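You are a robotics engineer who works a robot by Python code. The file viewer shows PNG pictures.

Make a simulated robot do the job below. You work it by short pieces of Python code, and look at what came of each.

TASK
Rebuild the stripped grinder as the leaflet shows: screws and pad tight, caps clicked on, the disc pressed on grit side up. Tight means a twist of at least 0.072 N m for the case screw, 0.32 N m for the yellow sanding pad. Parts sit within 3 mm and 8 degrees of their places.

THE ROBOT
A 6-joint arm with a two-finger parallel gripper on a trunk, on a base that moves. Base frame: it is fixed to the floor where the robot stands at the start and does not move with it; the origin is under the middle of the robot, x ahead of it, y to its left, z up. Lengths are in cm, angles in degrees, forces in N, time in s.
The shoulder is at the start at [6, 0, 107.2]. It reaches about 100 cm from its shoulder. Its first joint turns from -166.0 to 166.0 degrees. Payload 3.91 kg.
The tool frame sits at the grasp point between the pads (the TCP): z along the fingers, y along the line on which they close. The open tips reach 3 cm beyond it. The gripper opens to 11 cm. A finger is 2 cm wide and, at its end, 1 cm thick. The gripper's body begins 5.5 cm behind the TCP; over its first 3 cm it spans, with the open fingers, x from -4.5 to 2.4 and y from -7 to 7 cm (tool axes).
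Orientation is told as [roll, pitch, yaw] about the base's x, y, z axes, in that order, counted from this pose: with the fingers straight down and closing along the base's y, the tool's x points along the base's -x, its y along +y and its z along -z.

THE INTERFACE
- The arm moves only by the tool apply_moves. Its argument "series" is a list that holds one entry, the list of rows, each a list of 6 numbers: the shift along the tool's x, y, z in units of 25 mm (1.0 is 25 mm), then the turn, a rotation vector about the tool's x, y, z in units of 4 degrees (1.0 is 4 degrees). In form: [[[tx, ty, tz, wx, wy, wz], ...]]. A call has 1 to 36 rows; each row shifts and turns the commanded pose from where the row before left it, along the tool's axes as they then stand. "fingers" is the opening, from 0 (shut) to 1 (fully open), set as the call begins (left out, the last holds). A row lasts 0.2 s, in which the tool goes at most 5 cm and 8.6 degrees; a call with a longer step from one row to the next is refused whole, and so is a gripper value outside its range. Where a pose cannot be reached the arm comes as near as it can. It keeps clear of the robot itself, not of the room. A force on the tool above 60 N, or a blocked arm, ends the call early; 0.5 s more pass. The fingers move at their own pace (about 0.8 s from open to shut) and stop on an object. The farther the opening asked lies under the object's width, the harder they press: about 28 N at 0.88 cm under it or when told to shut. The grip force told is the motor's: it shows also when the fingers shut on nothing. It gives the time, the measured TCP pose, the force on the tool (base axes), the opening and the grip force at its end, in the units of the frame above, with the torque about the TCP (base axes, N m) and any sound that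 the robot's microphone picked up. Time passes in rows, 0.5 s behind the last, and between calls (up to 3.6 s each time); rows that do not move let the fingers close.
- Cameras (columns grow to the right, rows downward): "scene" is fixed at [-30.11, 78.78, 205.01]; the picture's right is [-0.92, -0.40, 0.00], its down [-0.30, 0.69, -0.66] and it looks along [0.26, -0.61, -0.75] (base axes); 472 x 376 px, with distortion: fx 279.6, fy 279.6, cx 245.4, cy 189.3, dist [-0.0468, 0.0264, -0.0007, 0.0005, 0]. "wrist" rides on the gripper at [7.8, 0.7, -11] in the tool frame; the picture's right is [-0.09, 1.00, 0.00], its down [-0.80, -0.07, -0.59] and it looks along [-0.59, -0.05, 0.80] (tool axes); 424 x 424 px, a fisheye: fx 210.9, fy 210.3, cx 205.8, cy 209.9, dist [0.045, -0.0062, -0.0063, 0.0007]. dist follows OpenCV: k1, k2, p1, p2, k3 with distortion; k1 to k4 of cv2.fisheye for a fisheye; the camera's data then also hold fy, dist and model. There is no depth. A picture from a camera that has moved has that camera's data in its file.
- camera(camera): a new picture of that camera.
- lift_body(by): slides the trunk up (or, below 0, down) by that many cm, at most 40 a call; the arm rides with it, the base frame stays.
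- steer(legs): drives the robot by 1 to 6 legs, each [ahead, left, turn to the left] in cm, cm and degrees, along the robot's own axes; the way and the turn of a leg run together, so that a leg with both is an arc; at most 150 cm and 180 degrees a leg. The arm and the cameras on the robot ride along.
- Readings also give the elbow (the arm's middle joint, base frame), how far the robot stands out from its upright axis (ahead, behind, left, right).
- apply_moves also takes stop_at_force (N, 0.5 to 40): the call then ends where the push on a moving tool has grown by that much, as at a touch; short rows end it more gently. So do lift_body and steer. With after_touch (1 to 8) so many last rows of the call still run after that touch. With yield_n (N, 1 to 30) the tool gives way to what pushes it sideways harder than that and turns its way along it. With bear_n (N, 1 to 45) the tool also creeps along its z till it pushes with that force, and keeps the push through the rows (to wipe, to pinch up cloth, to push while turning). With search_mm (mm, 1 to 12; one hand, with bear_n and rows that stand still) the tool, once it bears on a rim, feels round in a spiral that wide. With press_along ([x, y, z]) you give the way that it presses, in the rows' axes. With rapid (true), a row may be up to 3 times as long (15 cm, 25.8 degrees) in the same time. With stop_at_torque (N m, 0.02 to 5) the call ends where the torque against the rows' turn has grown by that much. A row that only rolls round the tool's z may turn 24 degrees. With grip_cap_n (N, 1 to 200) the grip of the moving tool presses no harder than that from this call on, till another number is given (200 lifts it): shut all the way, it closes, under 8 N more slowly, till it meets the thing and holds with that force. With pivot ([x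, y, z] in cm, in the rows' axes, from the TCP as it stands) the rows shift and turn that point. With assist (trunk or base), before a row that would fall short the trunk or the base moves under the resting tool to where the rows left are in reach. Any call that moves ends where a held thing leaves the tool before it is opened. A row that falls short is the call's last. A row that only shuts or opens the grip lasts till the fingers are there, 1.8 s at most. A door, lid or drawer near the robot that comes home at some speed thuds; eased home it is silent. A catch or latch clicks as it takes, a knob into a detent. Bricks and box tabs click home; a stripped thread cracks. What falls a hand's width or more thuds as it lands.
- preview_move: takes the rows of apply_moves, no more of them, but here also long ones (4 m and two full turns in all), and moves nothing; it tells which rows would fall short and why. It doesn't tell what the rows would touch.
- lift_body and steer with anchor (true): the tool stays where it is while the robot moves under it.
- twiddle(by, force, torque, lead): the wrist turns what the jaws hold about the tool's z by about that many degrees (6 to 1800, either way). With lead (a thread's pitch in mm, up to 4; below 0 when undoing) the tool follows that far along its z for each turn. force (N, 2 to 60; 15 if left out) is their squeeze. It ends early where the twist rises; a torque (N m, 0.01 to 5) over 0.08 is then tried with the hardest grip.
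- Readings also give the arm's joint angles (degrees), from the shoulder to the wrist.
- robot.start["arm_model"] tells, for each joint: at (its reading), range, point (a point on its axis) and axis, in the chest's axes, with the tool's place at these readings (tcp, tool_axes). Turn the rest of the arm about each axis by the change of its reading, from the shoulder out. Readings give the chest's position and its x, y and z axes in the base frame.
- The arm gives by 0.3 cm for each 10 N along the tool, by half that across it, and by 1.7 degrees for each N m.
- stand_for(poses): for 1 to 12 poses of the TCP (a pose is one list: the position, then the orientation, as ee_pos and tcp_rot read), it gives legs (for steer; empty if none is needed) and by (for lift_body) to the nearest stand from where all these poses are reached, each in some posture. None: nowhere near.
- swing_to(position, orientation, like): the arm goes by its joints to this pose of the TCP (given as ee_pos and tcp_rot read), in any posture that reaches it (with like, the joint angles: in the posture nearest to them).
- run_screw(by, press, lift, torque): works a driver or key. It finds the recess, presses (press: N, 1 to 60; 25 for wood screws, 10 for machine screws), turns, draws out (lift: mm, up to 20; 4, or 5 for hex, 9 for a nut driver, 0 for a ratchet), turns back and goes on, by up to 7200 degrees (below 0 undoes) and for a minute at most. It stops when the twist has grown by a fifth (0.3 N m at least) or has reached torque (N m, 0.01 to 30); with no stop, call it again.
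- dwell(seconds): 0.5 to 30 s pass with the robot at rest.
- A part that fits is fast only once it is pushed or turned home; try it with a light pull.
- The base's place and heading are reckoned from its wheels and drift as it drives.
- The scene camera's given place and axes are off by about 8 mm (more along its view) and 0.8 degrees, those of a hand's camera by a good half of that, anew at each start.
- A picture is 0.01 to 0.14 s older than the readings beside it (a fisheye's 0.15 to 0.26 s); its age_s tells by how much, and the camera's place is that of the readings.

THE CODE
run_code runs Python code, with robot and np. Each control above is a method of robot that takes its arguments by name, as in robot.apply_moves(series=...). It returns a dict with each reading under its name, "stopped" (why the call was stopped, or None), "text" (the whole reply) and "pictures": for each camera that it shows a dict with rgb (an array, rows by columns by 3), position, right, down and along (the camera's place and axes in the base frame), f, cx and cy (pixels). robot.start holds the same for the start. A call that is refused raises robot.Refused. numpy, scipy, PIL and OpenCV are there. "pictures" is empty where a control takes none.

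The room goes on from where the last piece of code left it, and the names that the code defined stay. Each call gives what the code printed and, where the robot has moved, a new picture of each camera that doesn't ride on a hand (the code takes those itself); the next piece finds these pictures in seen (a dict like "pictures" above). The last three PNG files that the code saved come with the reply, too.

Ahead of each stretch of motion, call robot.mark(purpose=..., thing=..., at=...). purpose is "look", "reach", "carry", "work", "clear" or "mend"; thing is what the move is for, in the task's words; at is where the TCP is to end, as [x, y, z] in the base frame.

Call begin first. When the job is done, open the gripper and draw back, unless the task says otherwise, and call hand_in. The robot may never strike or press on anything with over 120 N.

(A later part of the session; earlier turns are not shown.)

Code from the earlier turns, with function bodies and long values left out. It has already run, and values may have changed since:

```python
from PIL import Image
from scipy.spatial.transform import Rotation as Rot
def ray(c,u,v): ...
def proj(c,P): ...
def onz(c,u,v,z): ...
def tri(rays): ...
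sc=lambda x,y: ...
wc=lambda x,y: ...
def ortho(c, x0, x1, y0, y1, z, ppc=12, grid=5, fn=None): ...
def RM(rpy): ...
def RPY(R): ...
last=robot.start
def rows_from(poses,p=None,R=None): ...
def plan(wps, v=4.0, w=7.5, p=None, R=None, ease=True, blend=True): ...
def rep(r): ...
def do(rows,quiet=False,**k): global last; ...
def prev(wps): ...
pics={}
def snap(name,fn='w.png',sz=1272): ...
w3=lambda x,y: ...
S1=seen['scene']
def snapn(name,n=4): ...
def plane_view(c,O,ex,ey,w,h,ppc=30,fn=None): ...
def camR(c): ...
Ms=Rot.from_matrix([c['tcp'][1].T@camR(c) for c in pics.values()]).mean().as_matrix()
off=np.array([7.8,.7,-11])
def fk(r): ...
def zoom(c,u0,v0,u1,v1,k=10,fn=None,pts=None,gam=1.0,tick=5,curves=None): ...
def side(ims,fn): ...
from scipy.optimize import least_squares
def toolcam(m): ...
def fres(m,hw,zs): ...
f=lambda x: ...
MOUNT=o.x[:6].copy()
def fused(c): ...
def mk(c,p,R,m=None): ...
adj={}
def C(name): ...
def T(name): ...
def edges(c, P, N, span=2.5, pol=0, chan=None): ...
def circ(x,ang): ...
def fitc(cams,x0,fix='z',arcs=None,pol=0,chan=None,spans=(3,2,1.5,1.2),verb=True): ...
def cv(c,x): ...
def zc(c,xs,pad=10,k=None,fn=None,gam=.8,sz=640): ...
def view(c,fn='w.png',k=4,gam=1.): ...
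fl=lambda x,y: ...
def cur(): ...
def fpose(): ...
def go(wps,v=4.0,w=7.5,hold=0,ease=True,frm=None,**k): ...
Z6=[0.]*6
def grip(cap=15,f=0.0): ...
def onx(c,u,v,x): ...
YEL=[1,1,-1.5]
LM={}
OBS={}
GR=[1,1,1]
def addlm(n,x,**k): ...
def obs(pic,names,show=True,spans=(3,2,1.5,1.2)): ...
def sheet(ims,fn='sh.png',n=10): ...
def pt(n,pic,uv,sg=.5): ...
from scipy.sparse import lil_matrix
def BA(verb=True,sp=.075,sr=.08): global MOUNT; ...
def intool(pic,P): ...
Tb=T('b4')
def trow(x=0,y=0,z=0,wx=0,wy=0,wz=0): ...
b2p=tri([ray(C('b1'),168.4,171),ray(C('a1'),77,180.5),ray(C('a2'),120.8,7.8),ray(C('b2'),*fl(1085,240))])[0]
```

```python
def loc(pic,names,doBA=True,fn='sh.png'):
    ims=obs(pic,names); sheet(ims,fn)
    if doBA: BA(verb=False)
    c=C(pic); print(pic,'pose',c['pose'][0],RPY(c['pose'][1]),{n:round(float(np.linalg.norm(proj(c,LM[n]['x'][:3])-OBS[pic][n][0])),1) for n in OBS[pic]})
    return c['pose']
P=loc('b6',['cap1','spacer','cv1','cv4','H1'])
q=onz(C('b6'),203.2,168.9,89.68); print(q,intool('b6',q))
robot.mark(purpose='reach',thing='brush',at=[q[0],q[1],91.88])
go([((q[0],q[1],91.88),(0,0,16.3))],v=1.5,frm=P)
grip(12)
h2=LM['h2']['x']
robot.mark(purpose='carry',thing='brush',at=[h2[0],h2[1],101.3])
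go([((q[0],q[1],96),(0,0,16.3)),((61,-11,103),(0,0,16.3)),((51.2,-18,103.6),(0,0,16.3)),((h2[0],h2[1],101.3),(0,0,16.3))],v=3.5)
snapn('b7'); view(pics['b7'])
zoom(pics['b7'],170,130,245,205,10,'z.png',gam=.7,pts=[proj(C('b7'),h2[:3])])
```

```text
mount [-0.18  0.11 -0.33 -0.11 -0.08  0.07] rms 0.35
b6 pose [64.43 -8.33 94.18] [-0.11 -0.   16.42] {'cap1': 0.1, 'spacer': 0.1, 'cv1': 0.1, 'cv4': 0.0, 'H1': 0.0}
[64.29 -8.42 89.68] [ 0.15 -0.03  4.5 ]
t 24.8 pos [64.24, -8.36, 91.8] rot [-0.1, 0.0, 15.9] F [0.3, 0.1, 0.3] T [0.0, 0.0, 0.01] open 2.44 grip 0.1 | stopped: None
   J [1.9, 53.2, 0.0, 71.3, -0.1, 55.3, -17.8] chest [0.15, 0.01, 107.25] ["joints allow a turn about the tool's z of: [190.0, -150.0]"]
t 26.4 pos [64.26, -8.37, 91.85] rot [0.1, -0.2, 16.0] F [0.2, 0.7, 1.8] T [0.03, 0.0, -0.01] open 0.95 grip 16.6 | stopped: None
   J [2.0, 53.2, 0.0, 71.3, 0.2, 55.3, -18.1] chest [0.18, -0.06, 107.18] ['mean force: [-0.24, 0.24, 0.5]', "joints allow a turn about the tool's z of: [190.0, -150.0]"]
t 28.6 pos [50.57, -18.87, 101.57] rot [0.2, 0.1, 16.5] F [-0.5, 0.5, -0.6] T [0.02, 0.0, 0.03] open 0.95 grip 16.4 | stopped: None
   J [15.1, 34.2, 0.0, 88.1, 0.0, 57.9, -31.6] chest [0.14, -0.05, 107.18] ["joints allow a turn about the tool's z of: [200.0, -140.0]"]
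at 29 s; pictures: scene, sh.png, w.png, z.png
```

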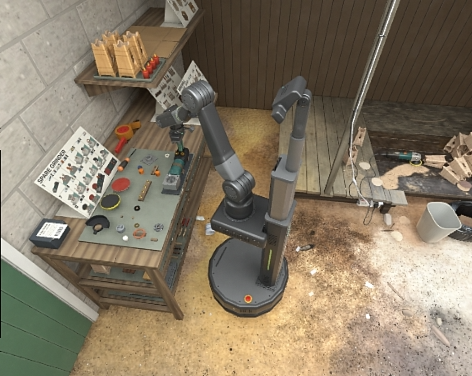

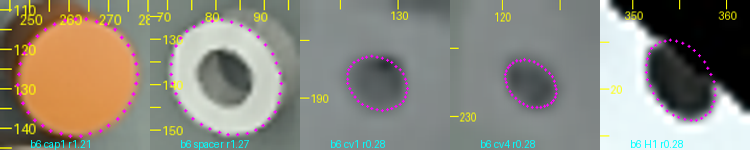

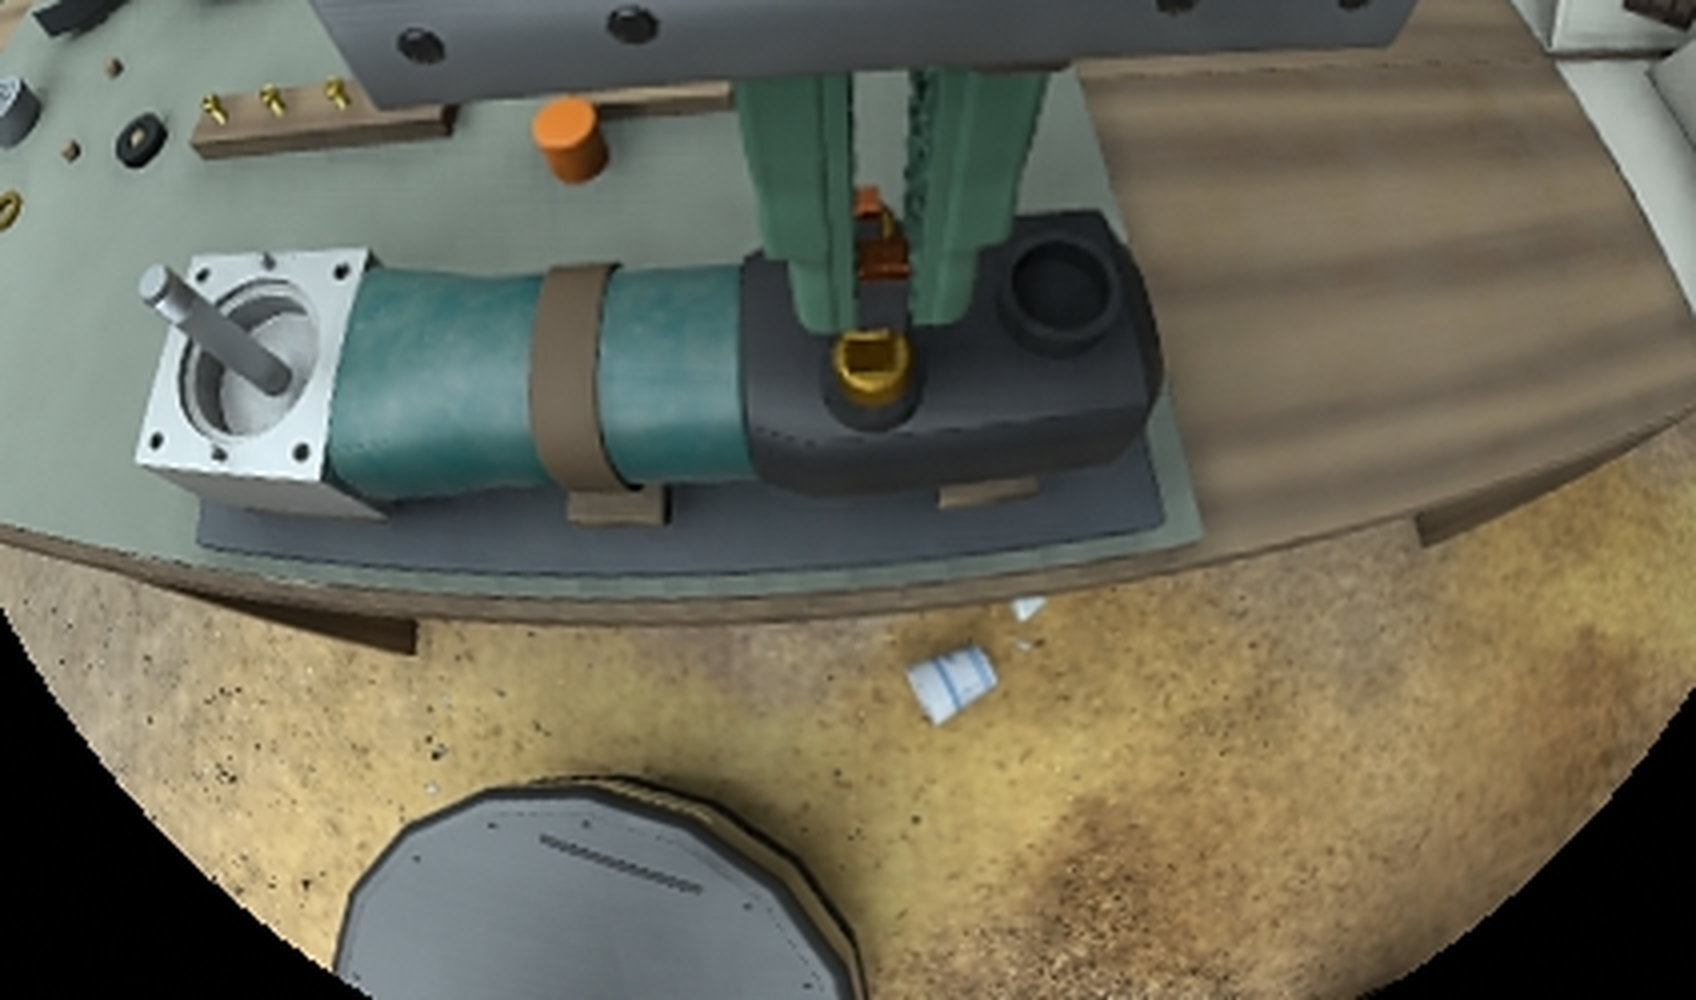

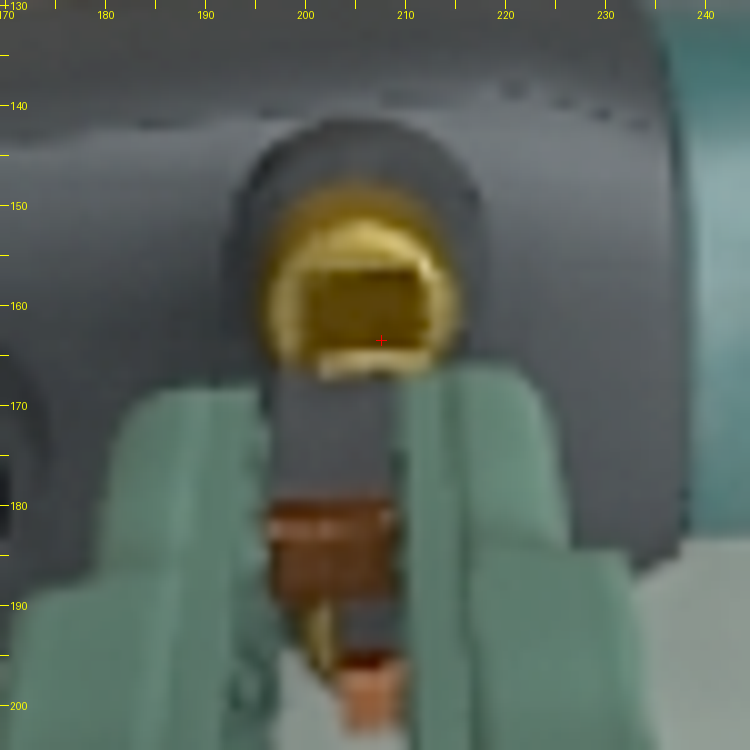

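```python
pt('h2','b7',(205.8,160.4),.3)
P=loc('b7',['H1','H2','H3','H4','cap1','seat'])
c=pics['b7']; Rc=camR(c)@Ms.T; print('cam-derived',c['position']-Rc@off,RPY(Rc),'read',c['tcp'][0])
print(LM['h2']['x'],LM['h1']['x'],intool('b7',LM['h2']['x']))
Tb=T('b7');print('top near edge',onz(Tb,202.6,181.2,2.2),'far',onz(Tb,202.8,189.7,2.2),'bottom',onx(Tb,203,167.2,.27))
```

```text
mount [-0.19  0.11 -0.35 -0.12  0.    0.07] rms 1.01
b7 pose [ 50.69 -18.76 101.42] [ 0.01  0.01 16.66] {'h2': 0.9, 'H1': 0.2, 'H2': 0.8, 'H3': 1.8, 'H4': 0.8, 'cap1': 2.0, 'seat': 0.2}
cam-derived [ 50.63 -18.77 101.48] [ 0.17  0.19 16.42] read [ 50.57 -18.87 101.57]
[ 50.44 -18.56  95.28   0.  ] [ 53.67 -17.55  95.7    0.  ] [0.18 0.26 6.14]
top near edge [ 0.25 -0.05  2.2 ] far [-0.47 -0.1   2.2 ] bottom [ 0.27 -0.04  4.59]
at 29 s; pictures: sh.png
```

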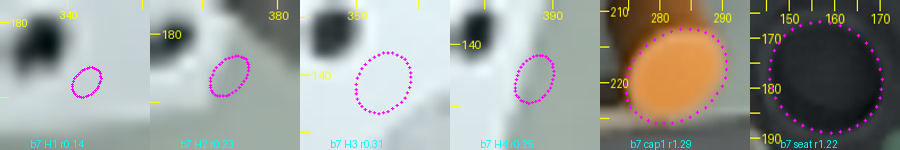

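```python
del OBS['b7']; del adj['b7']; BA(verb=False)
c=C('b7')
for n,q in [('H1',(341,271)),('H2',(203,275)),('H3',(301,453)),('H4',(156,441)),('cap1',(565,123)),('seat',(1061,286)),('matC',(1203,538)),('spt',(155,282))]:
    print(n,np.array(fl(*q))-proj(c,LM[n]['x'][:3]), onz(c,*fl(*q),LM[n]['x'][2])-LM[n]['x'][:3])
c2=snapn('b7b'); print(c2['position'],pics['b7']['position'],np.abs(c2['rgb'].astype(int)-pics['b7']['rgb']).mean())
side([zoom(pics['b7'],270,130,400,230,6),zoom(pics['b7b'],270,130,400,230,6)],'z.png')
```

```text
mount [-0.18  0.11 -0.33 -0.11 -0.08  0.07] rms 0.35
H1 [-2.25 -2.51] [-0.23 -0.53  0.  ]
H2 [-2.35 -2.27] [-0.18 -0.66  0.  ]
H3 [-2.86 -2.73] [-0.15 -0.53  0.  ]
H4 [-2.63 -2.49] [-0.11 -0.63  0.  ]
cap1 [-2.18 -2.37] [-0.37 -0.55  0.  ]
seat [-1.37 -3.33] [-0.35 -0.16  0.  ]
matC [-0.65 -0.99] [-0.12 -0.09  0.  ]
spt [-3.21 -3.05] [-0.17 -0.76  0.  ]
[ 42.99 -20.32 112.51] [ 42.99 -20.32 112.51] 1.061370817016732
at 29 s; pictures: z.png
```

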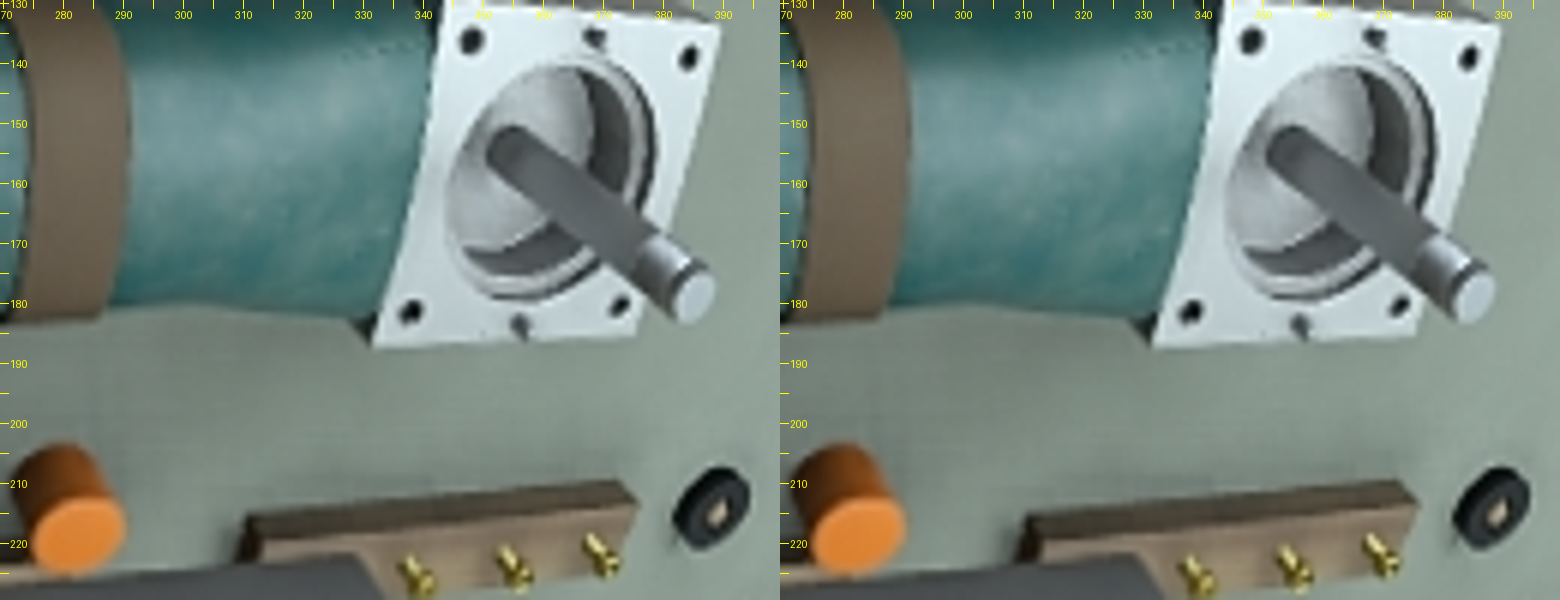

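```python
def settle(s=.5):
    global last
    last=robot.dwell(seconds=s); rep(last)
settle()
snapn('b8'); c=pics['b8']; Rc=camR(c)@Ms.T; print('cam-derived',c['position']-Rc@off,RPY(Rc),c['age_s'])
P=loc('b8',['H1','H2','H3','H4','cap1','seat'],doBA=False)
zoom(pics['b8'],170,130,245,205,10,'z.png',gam=.7,pts=[proj(C('b8'),LM['h2']['x'][:3])])
```

```text
t 29.1 pos [50.61, -18.83, 101.52] rot [0.1, 0.2, 16.5] F [-0.2, -0.3, -0.6] T [-0.04, -0.01, 0.02] open 0.95 grip 16.6 | stopped: None
   J [15.0, 34.3, 0.0, 88.1, -0.1, 57.8, -31.5] chest [0.13, -0.04, 107.18] ['mean force: [0.03, 0.39, 0.11]']
cam-derived [ 50.75 -18.64 101.44] [ 0.2   0.21 16.43] 0.192
b8 pose [ 50.68 -18.74 101.48] [ 0.15  0.21 16.46] {'H1': 0.8, 'H2': 0.5, 'H3': 0.8, 'H4': 0.6, 'cap1': 0.8, 'seat': 0.8}
at 29 s; pictures: scene, sh.png, z.png
```

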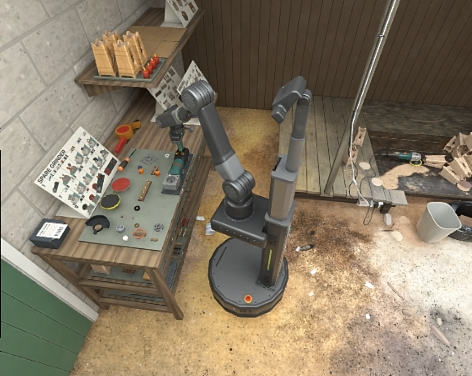

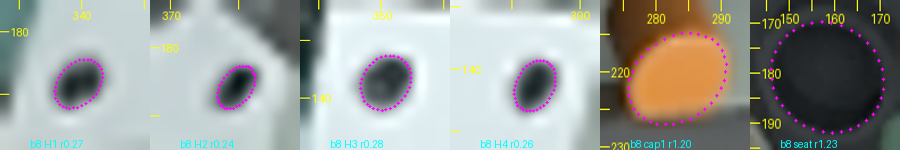

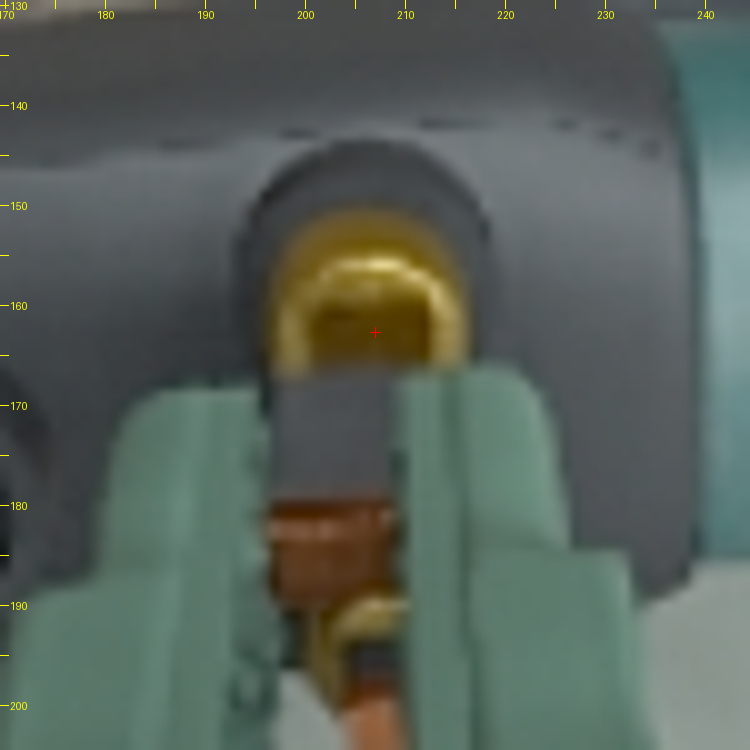

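```python
STALE={'a1','a2','b1','b2','b3','b4','b6'}
from scipy.optimize import least_squares
def BA(verb=True,sp=.07,sr=.08):
    global MOUNT
    ps=[p for p in OBS if len(OBS[p])>0]; ls=[n for n in LM if sum(n in OBS[p] for p in ps)>1]
    F={p:fused(pics[p]) for p in ps}; li={n:i for i,n in enumerate(ls)}
    def unpack(x): return x[:6],x[6:11],x[11:11+6*len(ps)].reshape(-1,6),x[11+6*len(ps):].reshape(-1,3)
    def pose(p,dd): return F[p][0]+dd[:3],Rot.from_rotvec(np.radians(dd[3:])).as_matrix()@F[p][1]
    idx={p:[n for n in OBS[p] if n in ls] for p in ps}
    UV={p:np.array([OBS[p][n][0] for n in idx[p]]) for p in ps}; SG={p:np.array([OBS[p][n][1] for n in idx[p]])[:,None] for p in ps}
    def res(x):
        m,e,d,L=unpack(x); r=[fres(m,e[0],e[1:]),m[:3]/.3,m[3:]/.3,[(e[0]-1)/.05]]
        t=toolcam(m)
        for i,p in enumerate(ps):
            k=3 if p in STALE else 1
            r+= [d[i,:3]/sp/k,d[i,3:]/sr/k]
            if not idx[p]: continue
            q,R=pose(p,d[i])
            r.append(((proj(t,(L[[li[n] for n in idx[p]]]-q)@R)-UV[p])/SG[p]).ravel())
        return np.concatenate(r)
    d0=[]
    for p in ps:
        if p in adj: d0+= [*(adj[p][0]-F[p][0]),*Rot.from_matrix(adj[p][1]@F[p][1].T).as_rotvec(degrees=True)]
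        else: d0+=[0]*6
    x0=np.r_[MOUNT,1,-1.8,-3.9,-1.8,-3.9,d0,np.concatenate([LM[n]['x'][:3] for n in ls])]
    n0=len(res(x0)); Sp=lil_matrix((n0,len(x0)),dtype=int); k0=len(fres(MOUNT,1,[0]*4))+7; Sp[:k0,:11]=1
    for i,p in enumerate(ps):
        Sp[k0:k0+6,11+6*i:17+6*i]=1; k0+=6
        for n in idx[p]:
            Sp[k0:k0+2,:6]=1; Sp[k0:k0+2,11+6*i:17+6*i]=1; j=11+6*len(ps)+3*li[n]; Sp[k0:k0+2,j:j+3]=1; k0+=2
    from scipy.optimize._numdiff import approx_derivative,group_columns
    Sp=Sp.tocsr(); gr=group_columns(Sp)
    o=least_squares(res,x0,jac=lambda x:approx_derivative(res,x,method='2-point',abs_step=1e-5,sparsity=(Sp,gr)).toarray(),loss='soft_l1',f_scale=2,max_nfev=15)
    m,e,d,L=unpack(o.x); MOUNT=m.copy()
    for i,p in enumerate(ps): adj[p]=pose(p,d[i])
    for n,l in zip(ls,L): LM[n]['x'][:3]=l
    print('mount',m,'rms',np.sqrt(np.mean(o.fun**2)).round(2))
    if verb:
        for i,p in enumerate(ps): print(p,d[i],{n:round(float(np.linalg.norm(proj(C(p),LM[n]['x'][:3])-OBS[p][n][0])),1) for n in idx[p] if np.linalg.norm(proj(C(p),LM[n]['x'][:3])-OBS[p][n][0])>.6})
        for n in ls: print(n,LM[n]['x'],end='; ')
        print()
pt('h2','b8',(206.6,163.8),.4)
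BA()
d=intool('b8',LM['h2']['x']); print(d)
d=onz(T('b8'),206.6,163.8,d[2]); print(d)
```

```text
mount [-0.17  0.13 -0.32 -0.05 -0.13  0.04] rms 0.27
a1 [ 0.03  0.09 -0.02  0.08  0.03 -0.  ] {}
a2 [-0.09 -0.01  0.02 -0.01  0.04 -0.01] {}
b1 [ 0.01 -0.09  0.    0.01 -0.03  0.01] {}
b2 [ 0.1  -0.02 -0.02 -0.01 -0.08  0.04] {}
b3 [ 0.07  0.02 -0.07 -0.03 -0.06 -0.05] {}
b4 [ 0.07 -0.09 -0.01 -0.02  0.08 -0.01] {}
w0 [-0. -0. -0. -0.  0. -0.] {}
b6 [ 0.06 -0.03  0.13 -0.03  0.04  0.  ] {}
b8 [-0.03  0.02 -0.    0.01  0.    0.01] {}
H1 [50.43 -2.04 93.06  0.22]; H2 [48.77  3.53 93.1   0.22]; H3 [44.87 -3.68 93.09  0.22]; H4 [43.22  1.9  93.11  0.22]; cap1 [59.98 -4.57 89.16  1.2 ]; cv1 [ 69.03 -15.51  87.37   0.22]; cv2 [69.88 -9.78 87.37  0.22]; cv3 [ 75.64 -10.63  87.35   0.22]; cv4 [ 74.8  -16.39  87.32   0.22]; spacer [ 64.02 -20.27  87.68   1.22]; seat [ 53.52 -22.65  95.03   1.25]; h2 [ 50.49 -18.51  95.82   0.  ]; h1 [ 53.69 -17.54  95.89   0.  ]; spt [46.84 -0.21 97.73  0.  ]; plA [49.91  6.59 87.4   0.  ]; plB [ 59.28 -25.09  87.34   0.  ]; matC [ 49.63 -29.37  86.75   0.  ]; matA [30.26 35.82 86.83  0.  ]; 
[0.08 0.24 5.66]
[0.07 0.24 5.66]
at 29 s; pictures: none, as the robot has not moved
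```

```python
robot.mark(purpose='carry',thing='brush',at=[50.5,-18.5,99.3])
r=do([trow(.17,.29,.3),trow(0,0,.3)]+[trow(0,0,.2)]*10,stop_at_force=5)
snapn('b9'); zoom(pics['b9'],170,130,245,215,9,'z.png',gam=.7)
```

```text
t 30.7 pos [50.23, -18.45, 100.54] rot [0.1, 0.2, 16.5] F [-0.6, -0.7, -1.0] T [0.02, 0.0, 0.01] open 0.95 grip 16.5 | stopped: stopped in row 5: the force on the tool changed by as much as was asked; the commanded pose now lies on the row's line, as far along as the tool got
   J [14.9, 34.6, 0.0, 89.4, -0.1, 56.2, -31.3] chest [0.12, -0.04, 107.17] ["joints allow a turn about the tool's z of: [200.0, -140.0]", "stopped in row 5: the force on the tool changed by as much as was asked; the commanded pose now lies on the row's line, as far along as the tool got"]
at 31 s; pictures: scene, z.png
```

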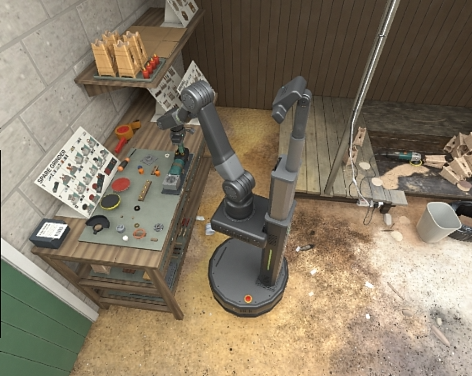

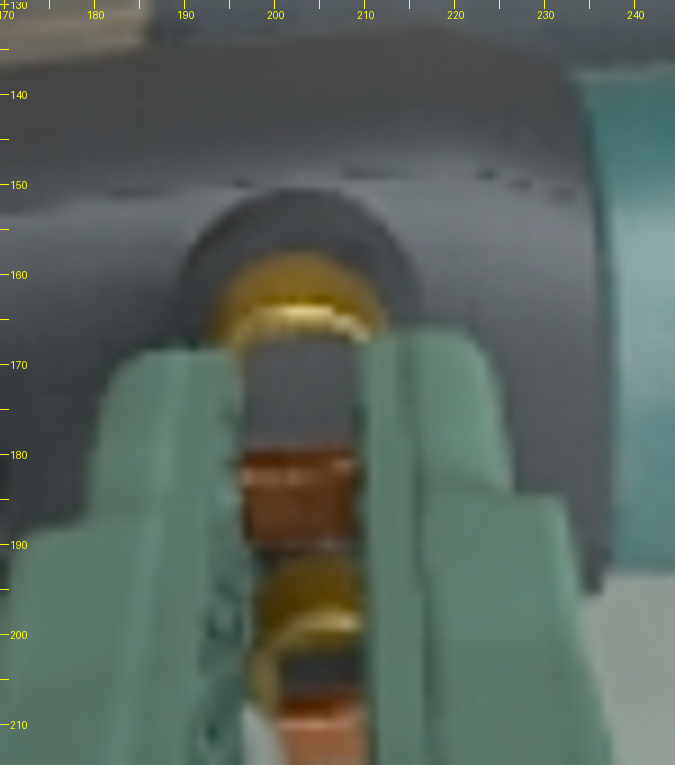

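```python
robot.mark(purpose='carry',thing='brush',at=[50.5,-18.5,99.3])
r=do([trow(-.17,0,0),Z6]+[trow(0,0,.2)]*8,stop_at_force=5)
snapn('b10'); zoom(pics['b10'],170,130,245,215,9,'z.png',gam=.7)
```

```text
t 33.4 pos [50.33, -18.45, 99.3] rot [0.1, 0.1, 16.5] F [0.7, -0.1, -0.1] T [-0.01, -0.04, 0.0] open 0.95 grip 16.3 | stopped: stopped in row 10: the force on the tool changed by as much as was asked; the commanded pose now lies on the row's line, as far along as the tool got
   J [14.8, 36.1, 0.0, 89.7, 0.0, 54.3, -31.3] chest [0.14, -0.05, 107.17] ["joints allow a turn about the tool's z of: [200.0, -140.0]", "stopped in row 10: the force on the tool changed by as much as was asked; the commanded pose now lies on the row's line, as far along as the tool got"]
at 33 s; pictures: scene, z.png
```

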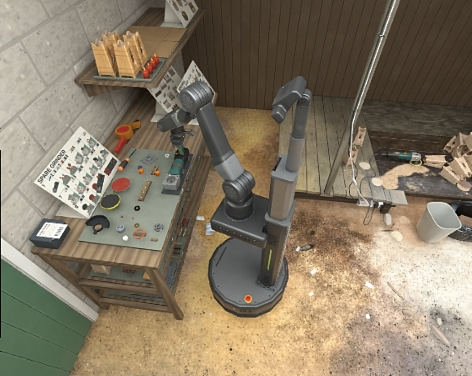

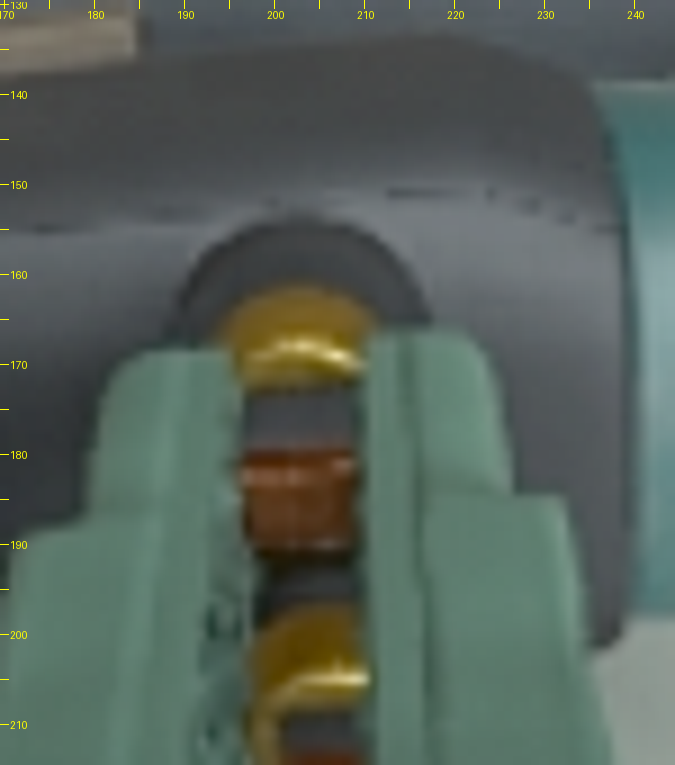

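```python
robot.mark(purpose='clear',thing='brush',at=[50.4,-18.45,103])
do([Z6],fingers=.22)
robot.mark(purpose='reach',thing='filter',at=[50,33,99])
go([((50.4,-18.45,103.5),(0,0,16.3)),((51,5,104),(0,0,16.3)),((50,33,99),(0,0,16.3))],v=4.6,fingers=.38,hold=2)
snapn('c1'); view(pics['c1'])
ortho(C('c1'),32,64,16,44,87.5,ppc=36,grid=2,fn='o.png')
```

```text
t 34.6 pos [50.3, -18.45, 99.32] rot [0.1, 0.2, 16.5] F [0.4, -0.4, -0.2] T [0.02, 0.0, 0.01] open 2.44 grip 0.1 | stopped: None
   J [14.8, 36.1, 0.0, 89.7, 0.0, 54.4, -31.3] chest [0.13, -0.04, 107.18] ['mean force: [0.42, -0.22, -0.19]', "joints allow a turn about the tool's z of: [200.0, -140.0]"]
t 38.5 pos [49.94, 32.9, 98.6] rot [-0.2, -0.1, 16.5] F [1.5, -0.7, -0.4] T [0.01, 0.03, 0.01] open 4.13 grip 0.1 | stopped: None
   J [-43.6, 43.6, 0.0, 77.2, -0.2, 59.1, 27.1] chest [0.15, 0.25, 107.24] ['mean force: [-0.04, 0.09, -0.11]', "joints allow a turn about the tool's z of: [140.0, -200.0]"]
at 39 s; pictures: scene, w.png, o.png
```

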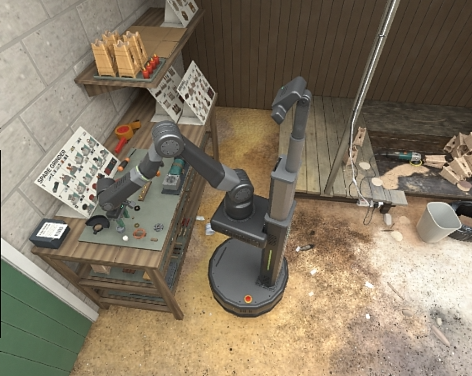

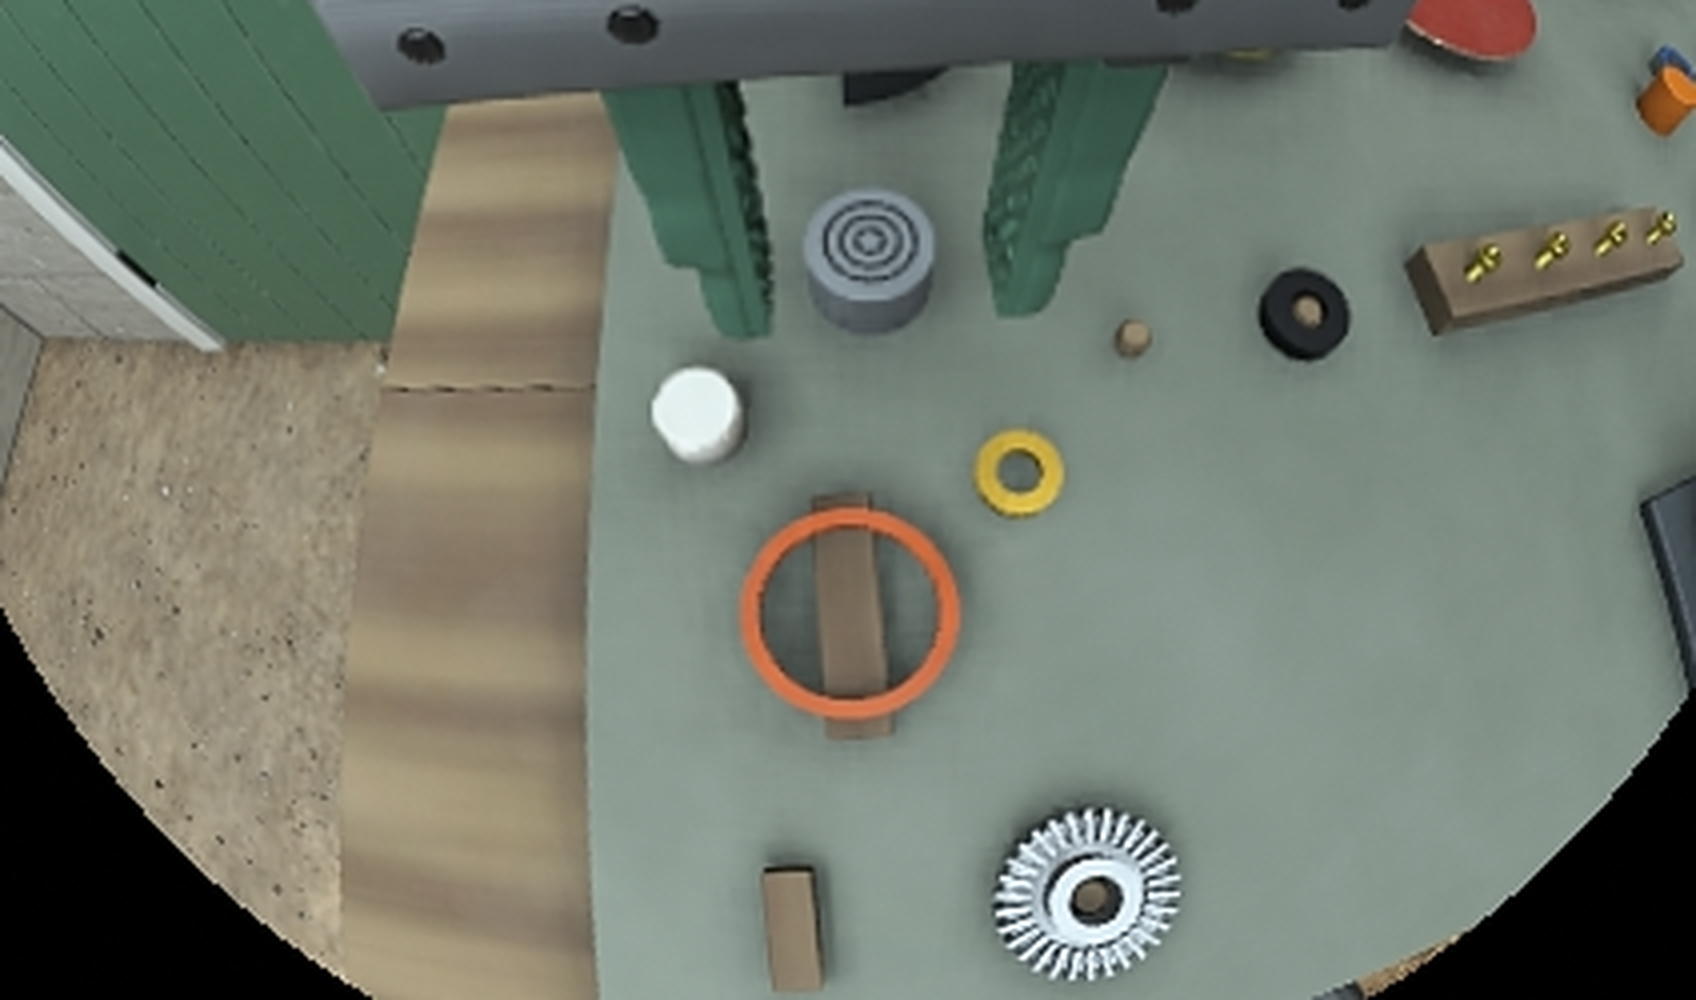

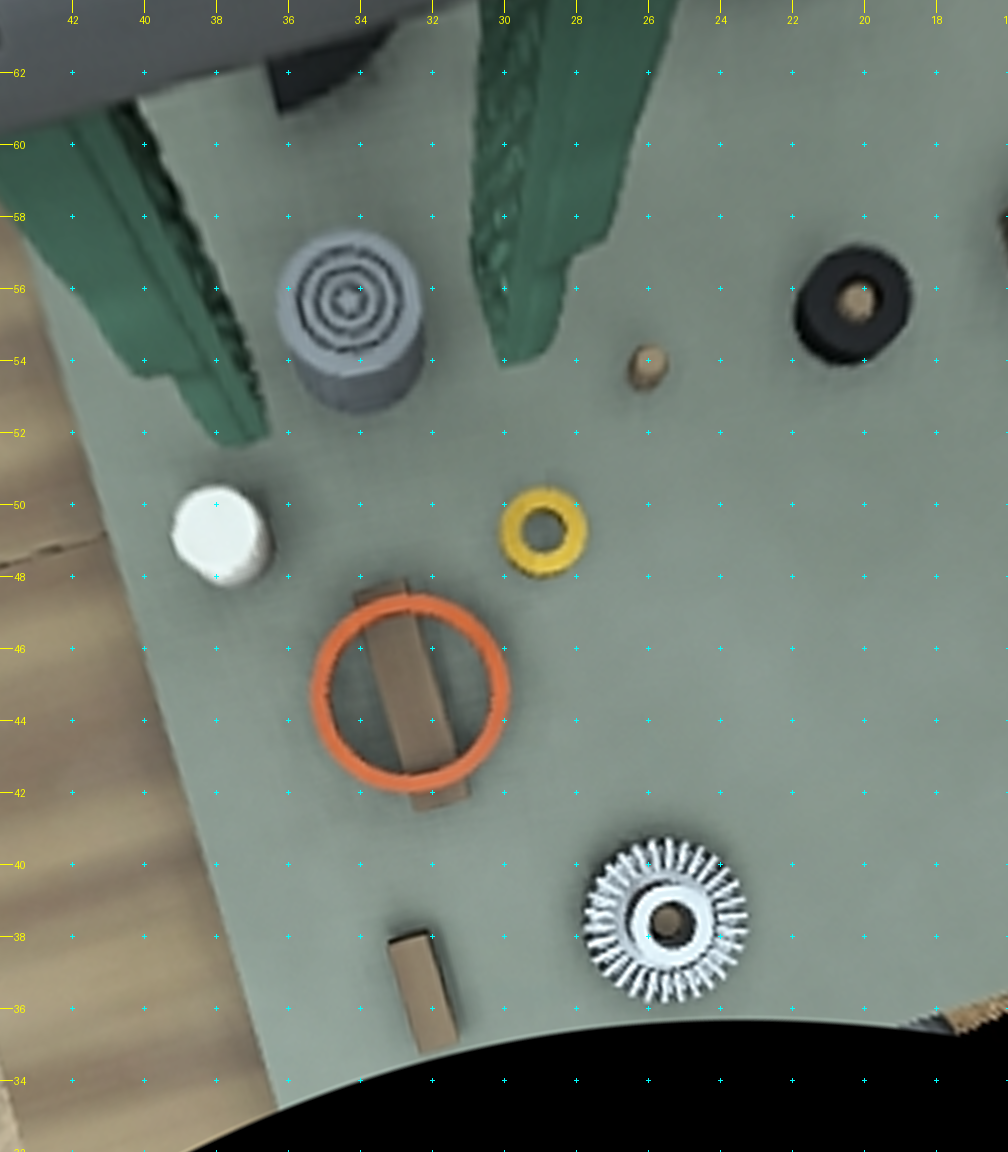

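```python
c=C('c1');a=C('a1')
def t2(q1,q2): return tri([ray(C('c1'),*fl(*q1)),ray(C('a1'),*w3(*q2))])
for n,q1,q2 in [('filter',(696,407),(1058,441)),('gcap',(870,242),(980,517)),('shim',(1020,470),(927,397)),('ring',(851,613),(1016,343)),('gear',(1096,900),(944,185)),('flange',(1308,311),(751,467)),('peg',(1135,333),(855,461))]:
    p,e=t2(q1,q2); print(n,p,e); globals()['p_'+n]=p
addlm('filter',[*p_filter,1.1],pol=-1,chan=GR)
addlm('gcap',[*p_gcap,1.85],pol=0)
addlm('shim',[*p_shim,1.25],pol=-1,chan=YEL)
addlm('ring',[*p_ring,2.75],pol=-1,chan=[1,0,-1])
addlm('gear',[*p_gear,.62],pol=1,chan=GR)
addlm('flange',[*p_flange,1.4],pol=1,chan=GR)
ims=obs('c1',['filter','gcap','shim','ring','gear','flange'])+obs('a1',['filter','gcap','shim','ring','gear','flange'])
sheet(ims,n=6)
scr=[(60.6,3.48,89.5),(59.62,7.01,89.5),(58.66,10.52,89.5),(57.61,13.93,89.5)]
pt('gear','w0',wc(473,570),1.)
BA()
```

```text
filter [48.92 37.61 88.68] [0.0, 0.0]
gcap [54.58 34.08 89.35] [0.07, 0.07]
shim [49.32 28.88 87.45] [0.02, 0.02]
ring [44.67 32.53 88.18] [0.04, 0.04]
gear [38.5  25.55 88.3 ] [0.03, 0.03]
flange [55.54 20.33 87.77] [0.09, 0.09]
peg [53.9  25.99 87.7 ] [0.03, 0.03]
mount [-0.13  0.13 -0.29 -0.01 -0.28  0.05] rms 0.33
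a1 [-0.01  0.05 -0.03  0.1   0.04  0.07] {}
a2 [-0.1  -0.02  0.05 -0.03  0.05 -0.  ] {}
b1 [-0.   -0.1   0.03  0.02 -0.04  0.05] {}
b2 [ 0.1  -0.03  0.01 -0.   -0.08  0.08] {}
b3 [ 0.05  0.02 -0.06 -0.03 -0.05 -0.02] {}
b4 [ 0.05 -0.09 -0.01 -0.02  0.09  0.01] {}
w0 [ 0.01 -0.03  0.01 -0.02 -0.02 -0.01] {'gear': 2.7}
b6 [ 0.06 -0.04  0.16 -0.02  0.04  0.04] {}
b8 [-0.04  0.01 -0.01  0.    0.01  0.02] {}
c1 [ 0.01  0.04 -0.02  0.01  0.   -0.03] {}
H1 [50.43 -2.06 93.07  0.22]; H2 [48.77  3.5  93.11  0.22]; H3 [44.87 -3.7  93.09  0.22]; H4 [43.23  1.86 93.1   0.22]; cap1 [59.98 -4.58 89.19  1.2 ]; cv1 [ 69.06 -15.51  87.4    0.22]; cv2 [69.9  -9.78 87.4   0.22]; cv3 [ 75.66 -10.64  87.39   0.22]; cv4 [ 74.82 -16.39  87.37   0.22]; spacer [ 64.03 -20.26  87.7    1.22]; seat [ 53.51 -22.65  95.02   1.25]; h2 [ 50.49 -18.51  95.81   0.  ]; h1 [ 53.69 -17.54  95.89   0.  ]; spt [46.83 -0.24 97.73  0.  ]; plA [49.92  6.56 87.41  0.  ]; plB [ 59.3  -25.08  87.35   0.  ]; matC [ 49.66 -29.38  86.74   0.  ]; matA [30.3  35.7  86.89  0.  ]; filter [48.84 37.62 88.96  1.1 ]; gcap [54.68 34.15 89.02  1.85]; shim [49.31 28.93 87.38  1.25]; ring [44.71 32.62 88.12  2.75]; gear [38.48 25.6  88.25  0.62]; flange [55.65 20.24 87.54  1.4 ];
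at 39 s; pictures: sh.png
```

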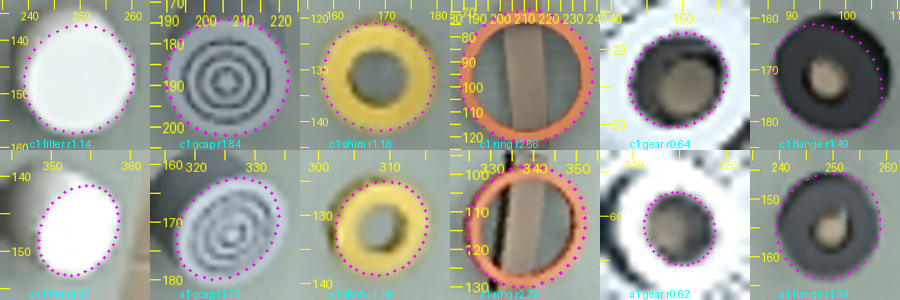

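```python
del OBS['w0']['gear']; OBS['c1'].pop('flange'); OBS['a1'].pop('flange'); BA(verb=False)
q=LM['filter']['x']; print(q)
robot.mark(purpose='reach',thing='filter',at=[q[0],q[1],91.1])
go([((q[0],q[1],94),(0,0,16.3)),((q[0],q[1],91.1),(0,0,16.3))],v=2.5,frm=C('c1')['pose'],hold=2)
snapn('c2'); P=loc('c2',['filter','shim','ring'])
print(LM['filter']['x'],intool('c2',LM['filter']['x']))
view(pics['c2'])
```

```text
mount [-0.17  0.12 -0.32 -0.05 -0.1   0.02] rms 0.27
[48.8  37.55 89.08  1.1 ]
t 40.2 pos [48.68, 37.47, 91.32] rot [-0.2, -0.1, 16.5] F [-0.2, 0.7, 1.1] T [-0.02, -0.01, -0.01] open 4.13 grip 0.0 | stopped: None
   J [-47.9, 51.8, 0.0, 75.8, -0.2, 52.3, 31.5] chest [0.16, 0.28, 107.24] ['mean force: [0.35, 0.16, 0.1]', "joints allow a turn about the tool's z of: [140.0, -200.0]"]
mount [-0.15  0.17 -0.3   0.07 -0.2   0.13] rms 0.46
c2 pose [48.64 37.47 91.4 ] [-0.2  -0.11 16.4 ] {'filter': 0.4, 'shim': 0.3, 'ring': 0.2}
[48.89 37.44 88.99  1.1 ] [-0.23 -0.09  2.41]
at 40 s; pictures: scene, sh.png, w.png
```

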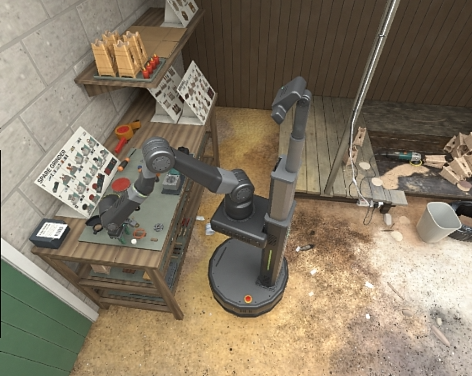

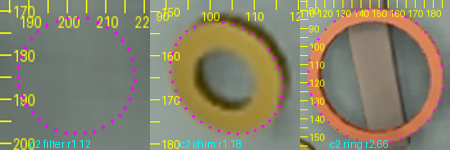

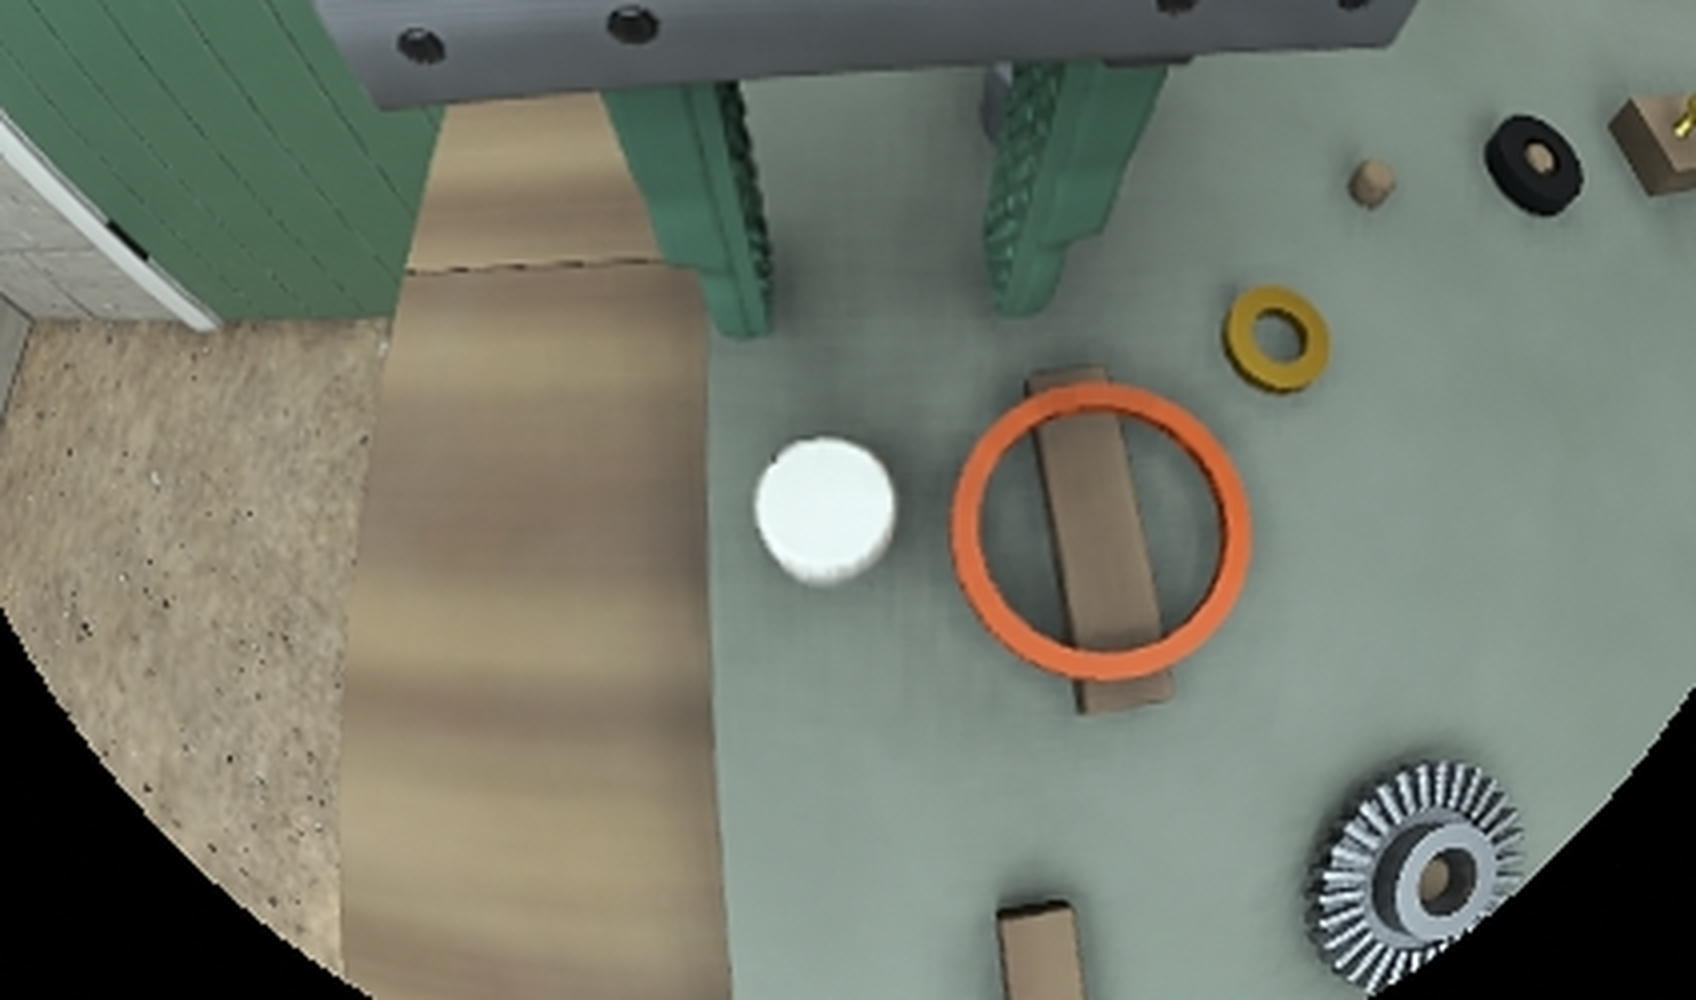

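```python
del OBS['c2']['filter']; BA(verb=False)
c=C('c2'); q=onz(c,*fl(824,503),88.9); f2=fitc(c,[*q,1.13],pol=-1,chan=GR)
snapn('c2b'); f3=fitc(C('c2b'),f2,pol=-1,chan=GR)
print(LM['shim']['x'],LM['ring']['x'],LM['filter']['x'])
side([zc(c,[f2]),Image.fromarray(S1['rgb']).crop((100,205,170,255)).resize((700,500),Image.BICUBIC),Image.fromarray(seen['scene']['rgb']).crop((100,205,170,255)).resize((700,500),Image.BICUBIC)],'z.png')
```

```text
mount [-0.15  0.13 -0.31 -0.06 -0.19  0.06] rms 0.29
circle [44.13, 37.391, 88.9, 1.121] med res px 0.25
circle [44.194, 37.448, 88.9, 1.12] med res px 0.22
[49.36 28.97 87.39  1.25] [44.75 32.66 88.15  2.75] [48.89 37.65 88.98  1.1 ]
at 40 s; pictures: none, as the robot has not moved
```

```python
q=(f2+f3)/2
robot.mark(purpose='reach',thing='filter',at=[q[0],q[1],93.5])
go([((48,37.45,93.2),(0,0,25)),((q[0],q[1],93.5),(0,0,66))],v=2.5,frm=C('c2')['pose'],hold=2,fingers=.31)
addlm('filter2',q,pol=-1,chan=GR)
obs('c2',['filter2'])
snapn('c3'); P=loc('c3',['filter2','shim','ring'])
print(LM['filter2']['x'],intool('c3',LM['filter2']['x']))
view(pics['c3'])
```

```text
t 42.5 pos [44.16, 37.48, 93.58] rot [0.1, 0.1, 65.8] F [-0.5, -0.3, -1.0] T [-0.03, -0.01, -0.01] open 3.44 grip 0.0 | stopped: None
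   J [-51.6, 46.6, 0.0, 81.8, -0.1, 51.6, -14.2] chest [0.13, 0.28, 107.24] ['mean force: [0.18, -0.12, -0.01]', "joints allow a turn about the tool's z of: [180.0, -150.0]"]
mount [-0.15  0.12 -0.32 -0.08 -0.17  0.07] rms 0.29
c3 pose [44.17 37.43 93.54] [ 0.06  0.2  65.76] {'filter2': 0.1, 'shim': 0.0, 'ring': 0.0}
[44.13 37.41 88.95  1.12] [0.02 0.02 4.59]
at 42 s; pictures: scene, sh.png, w.png
```

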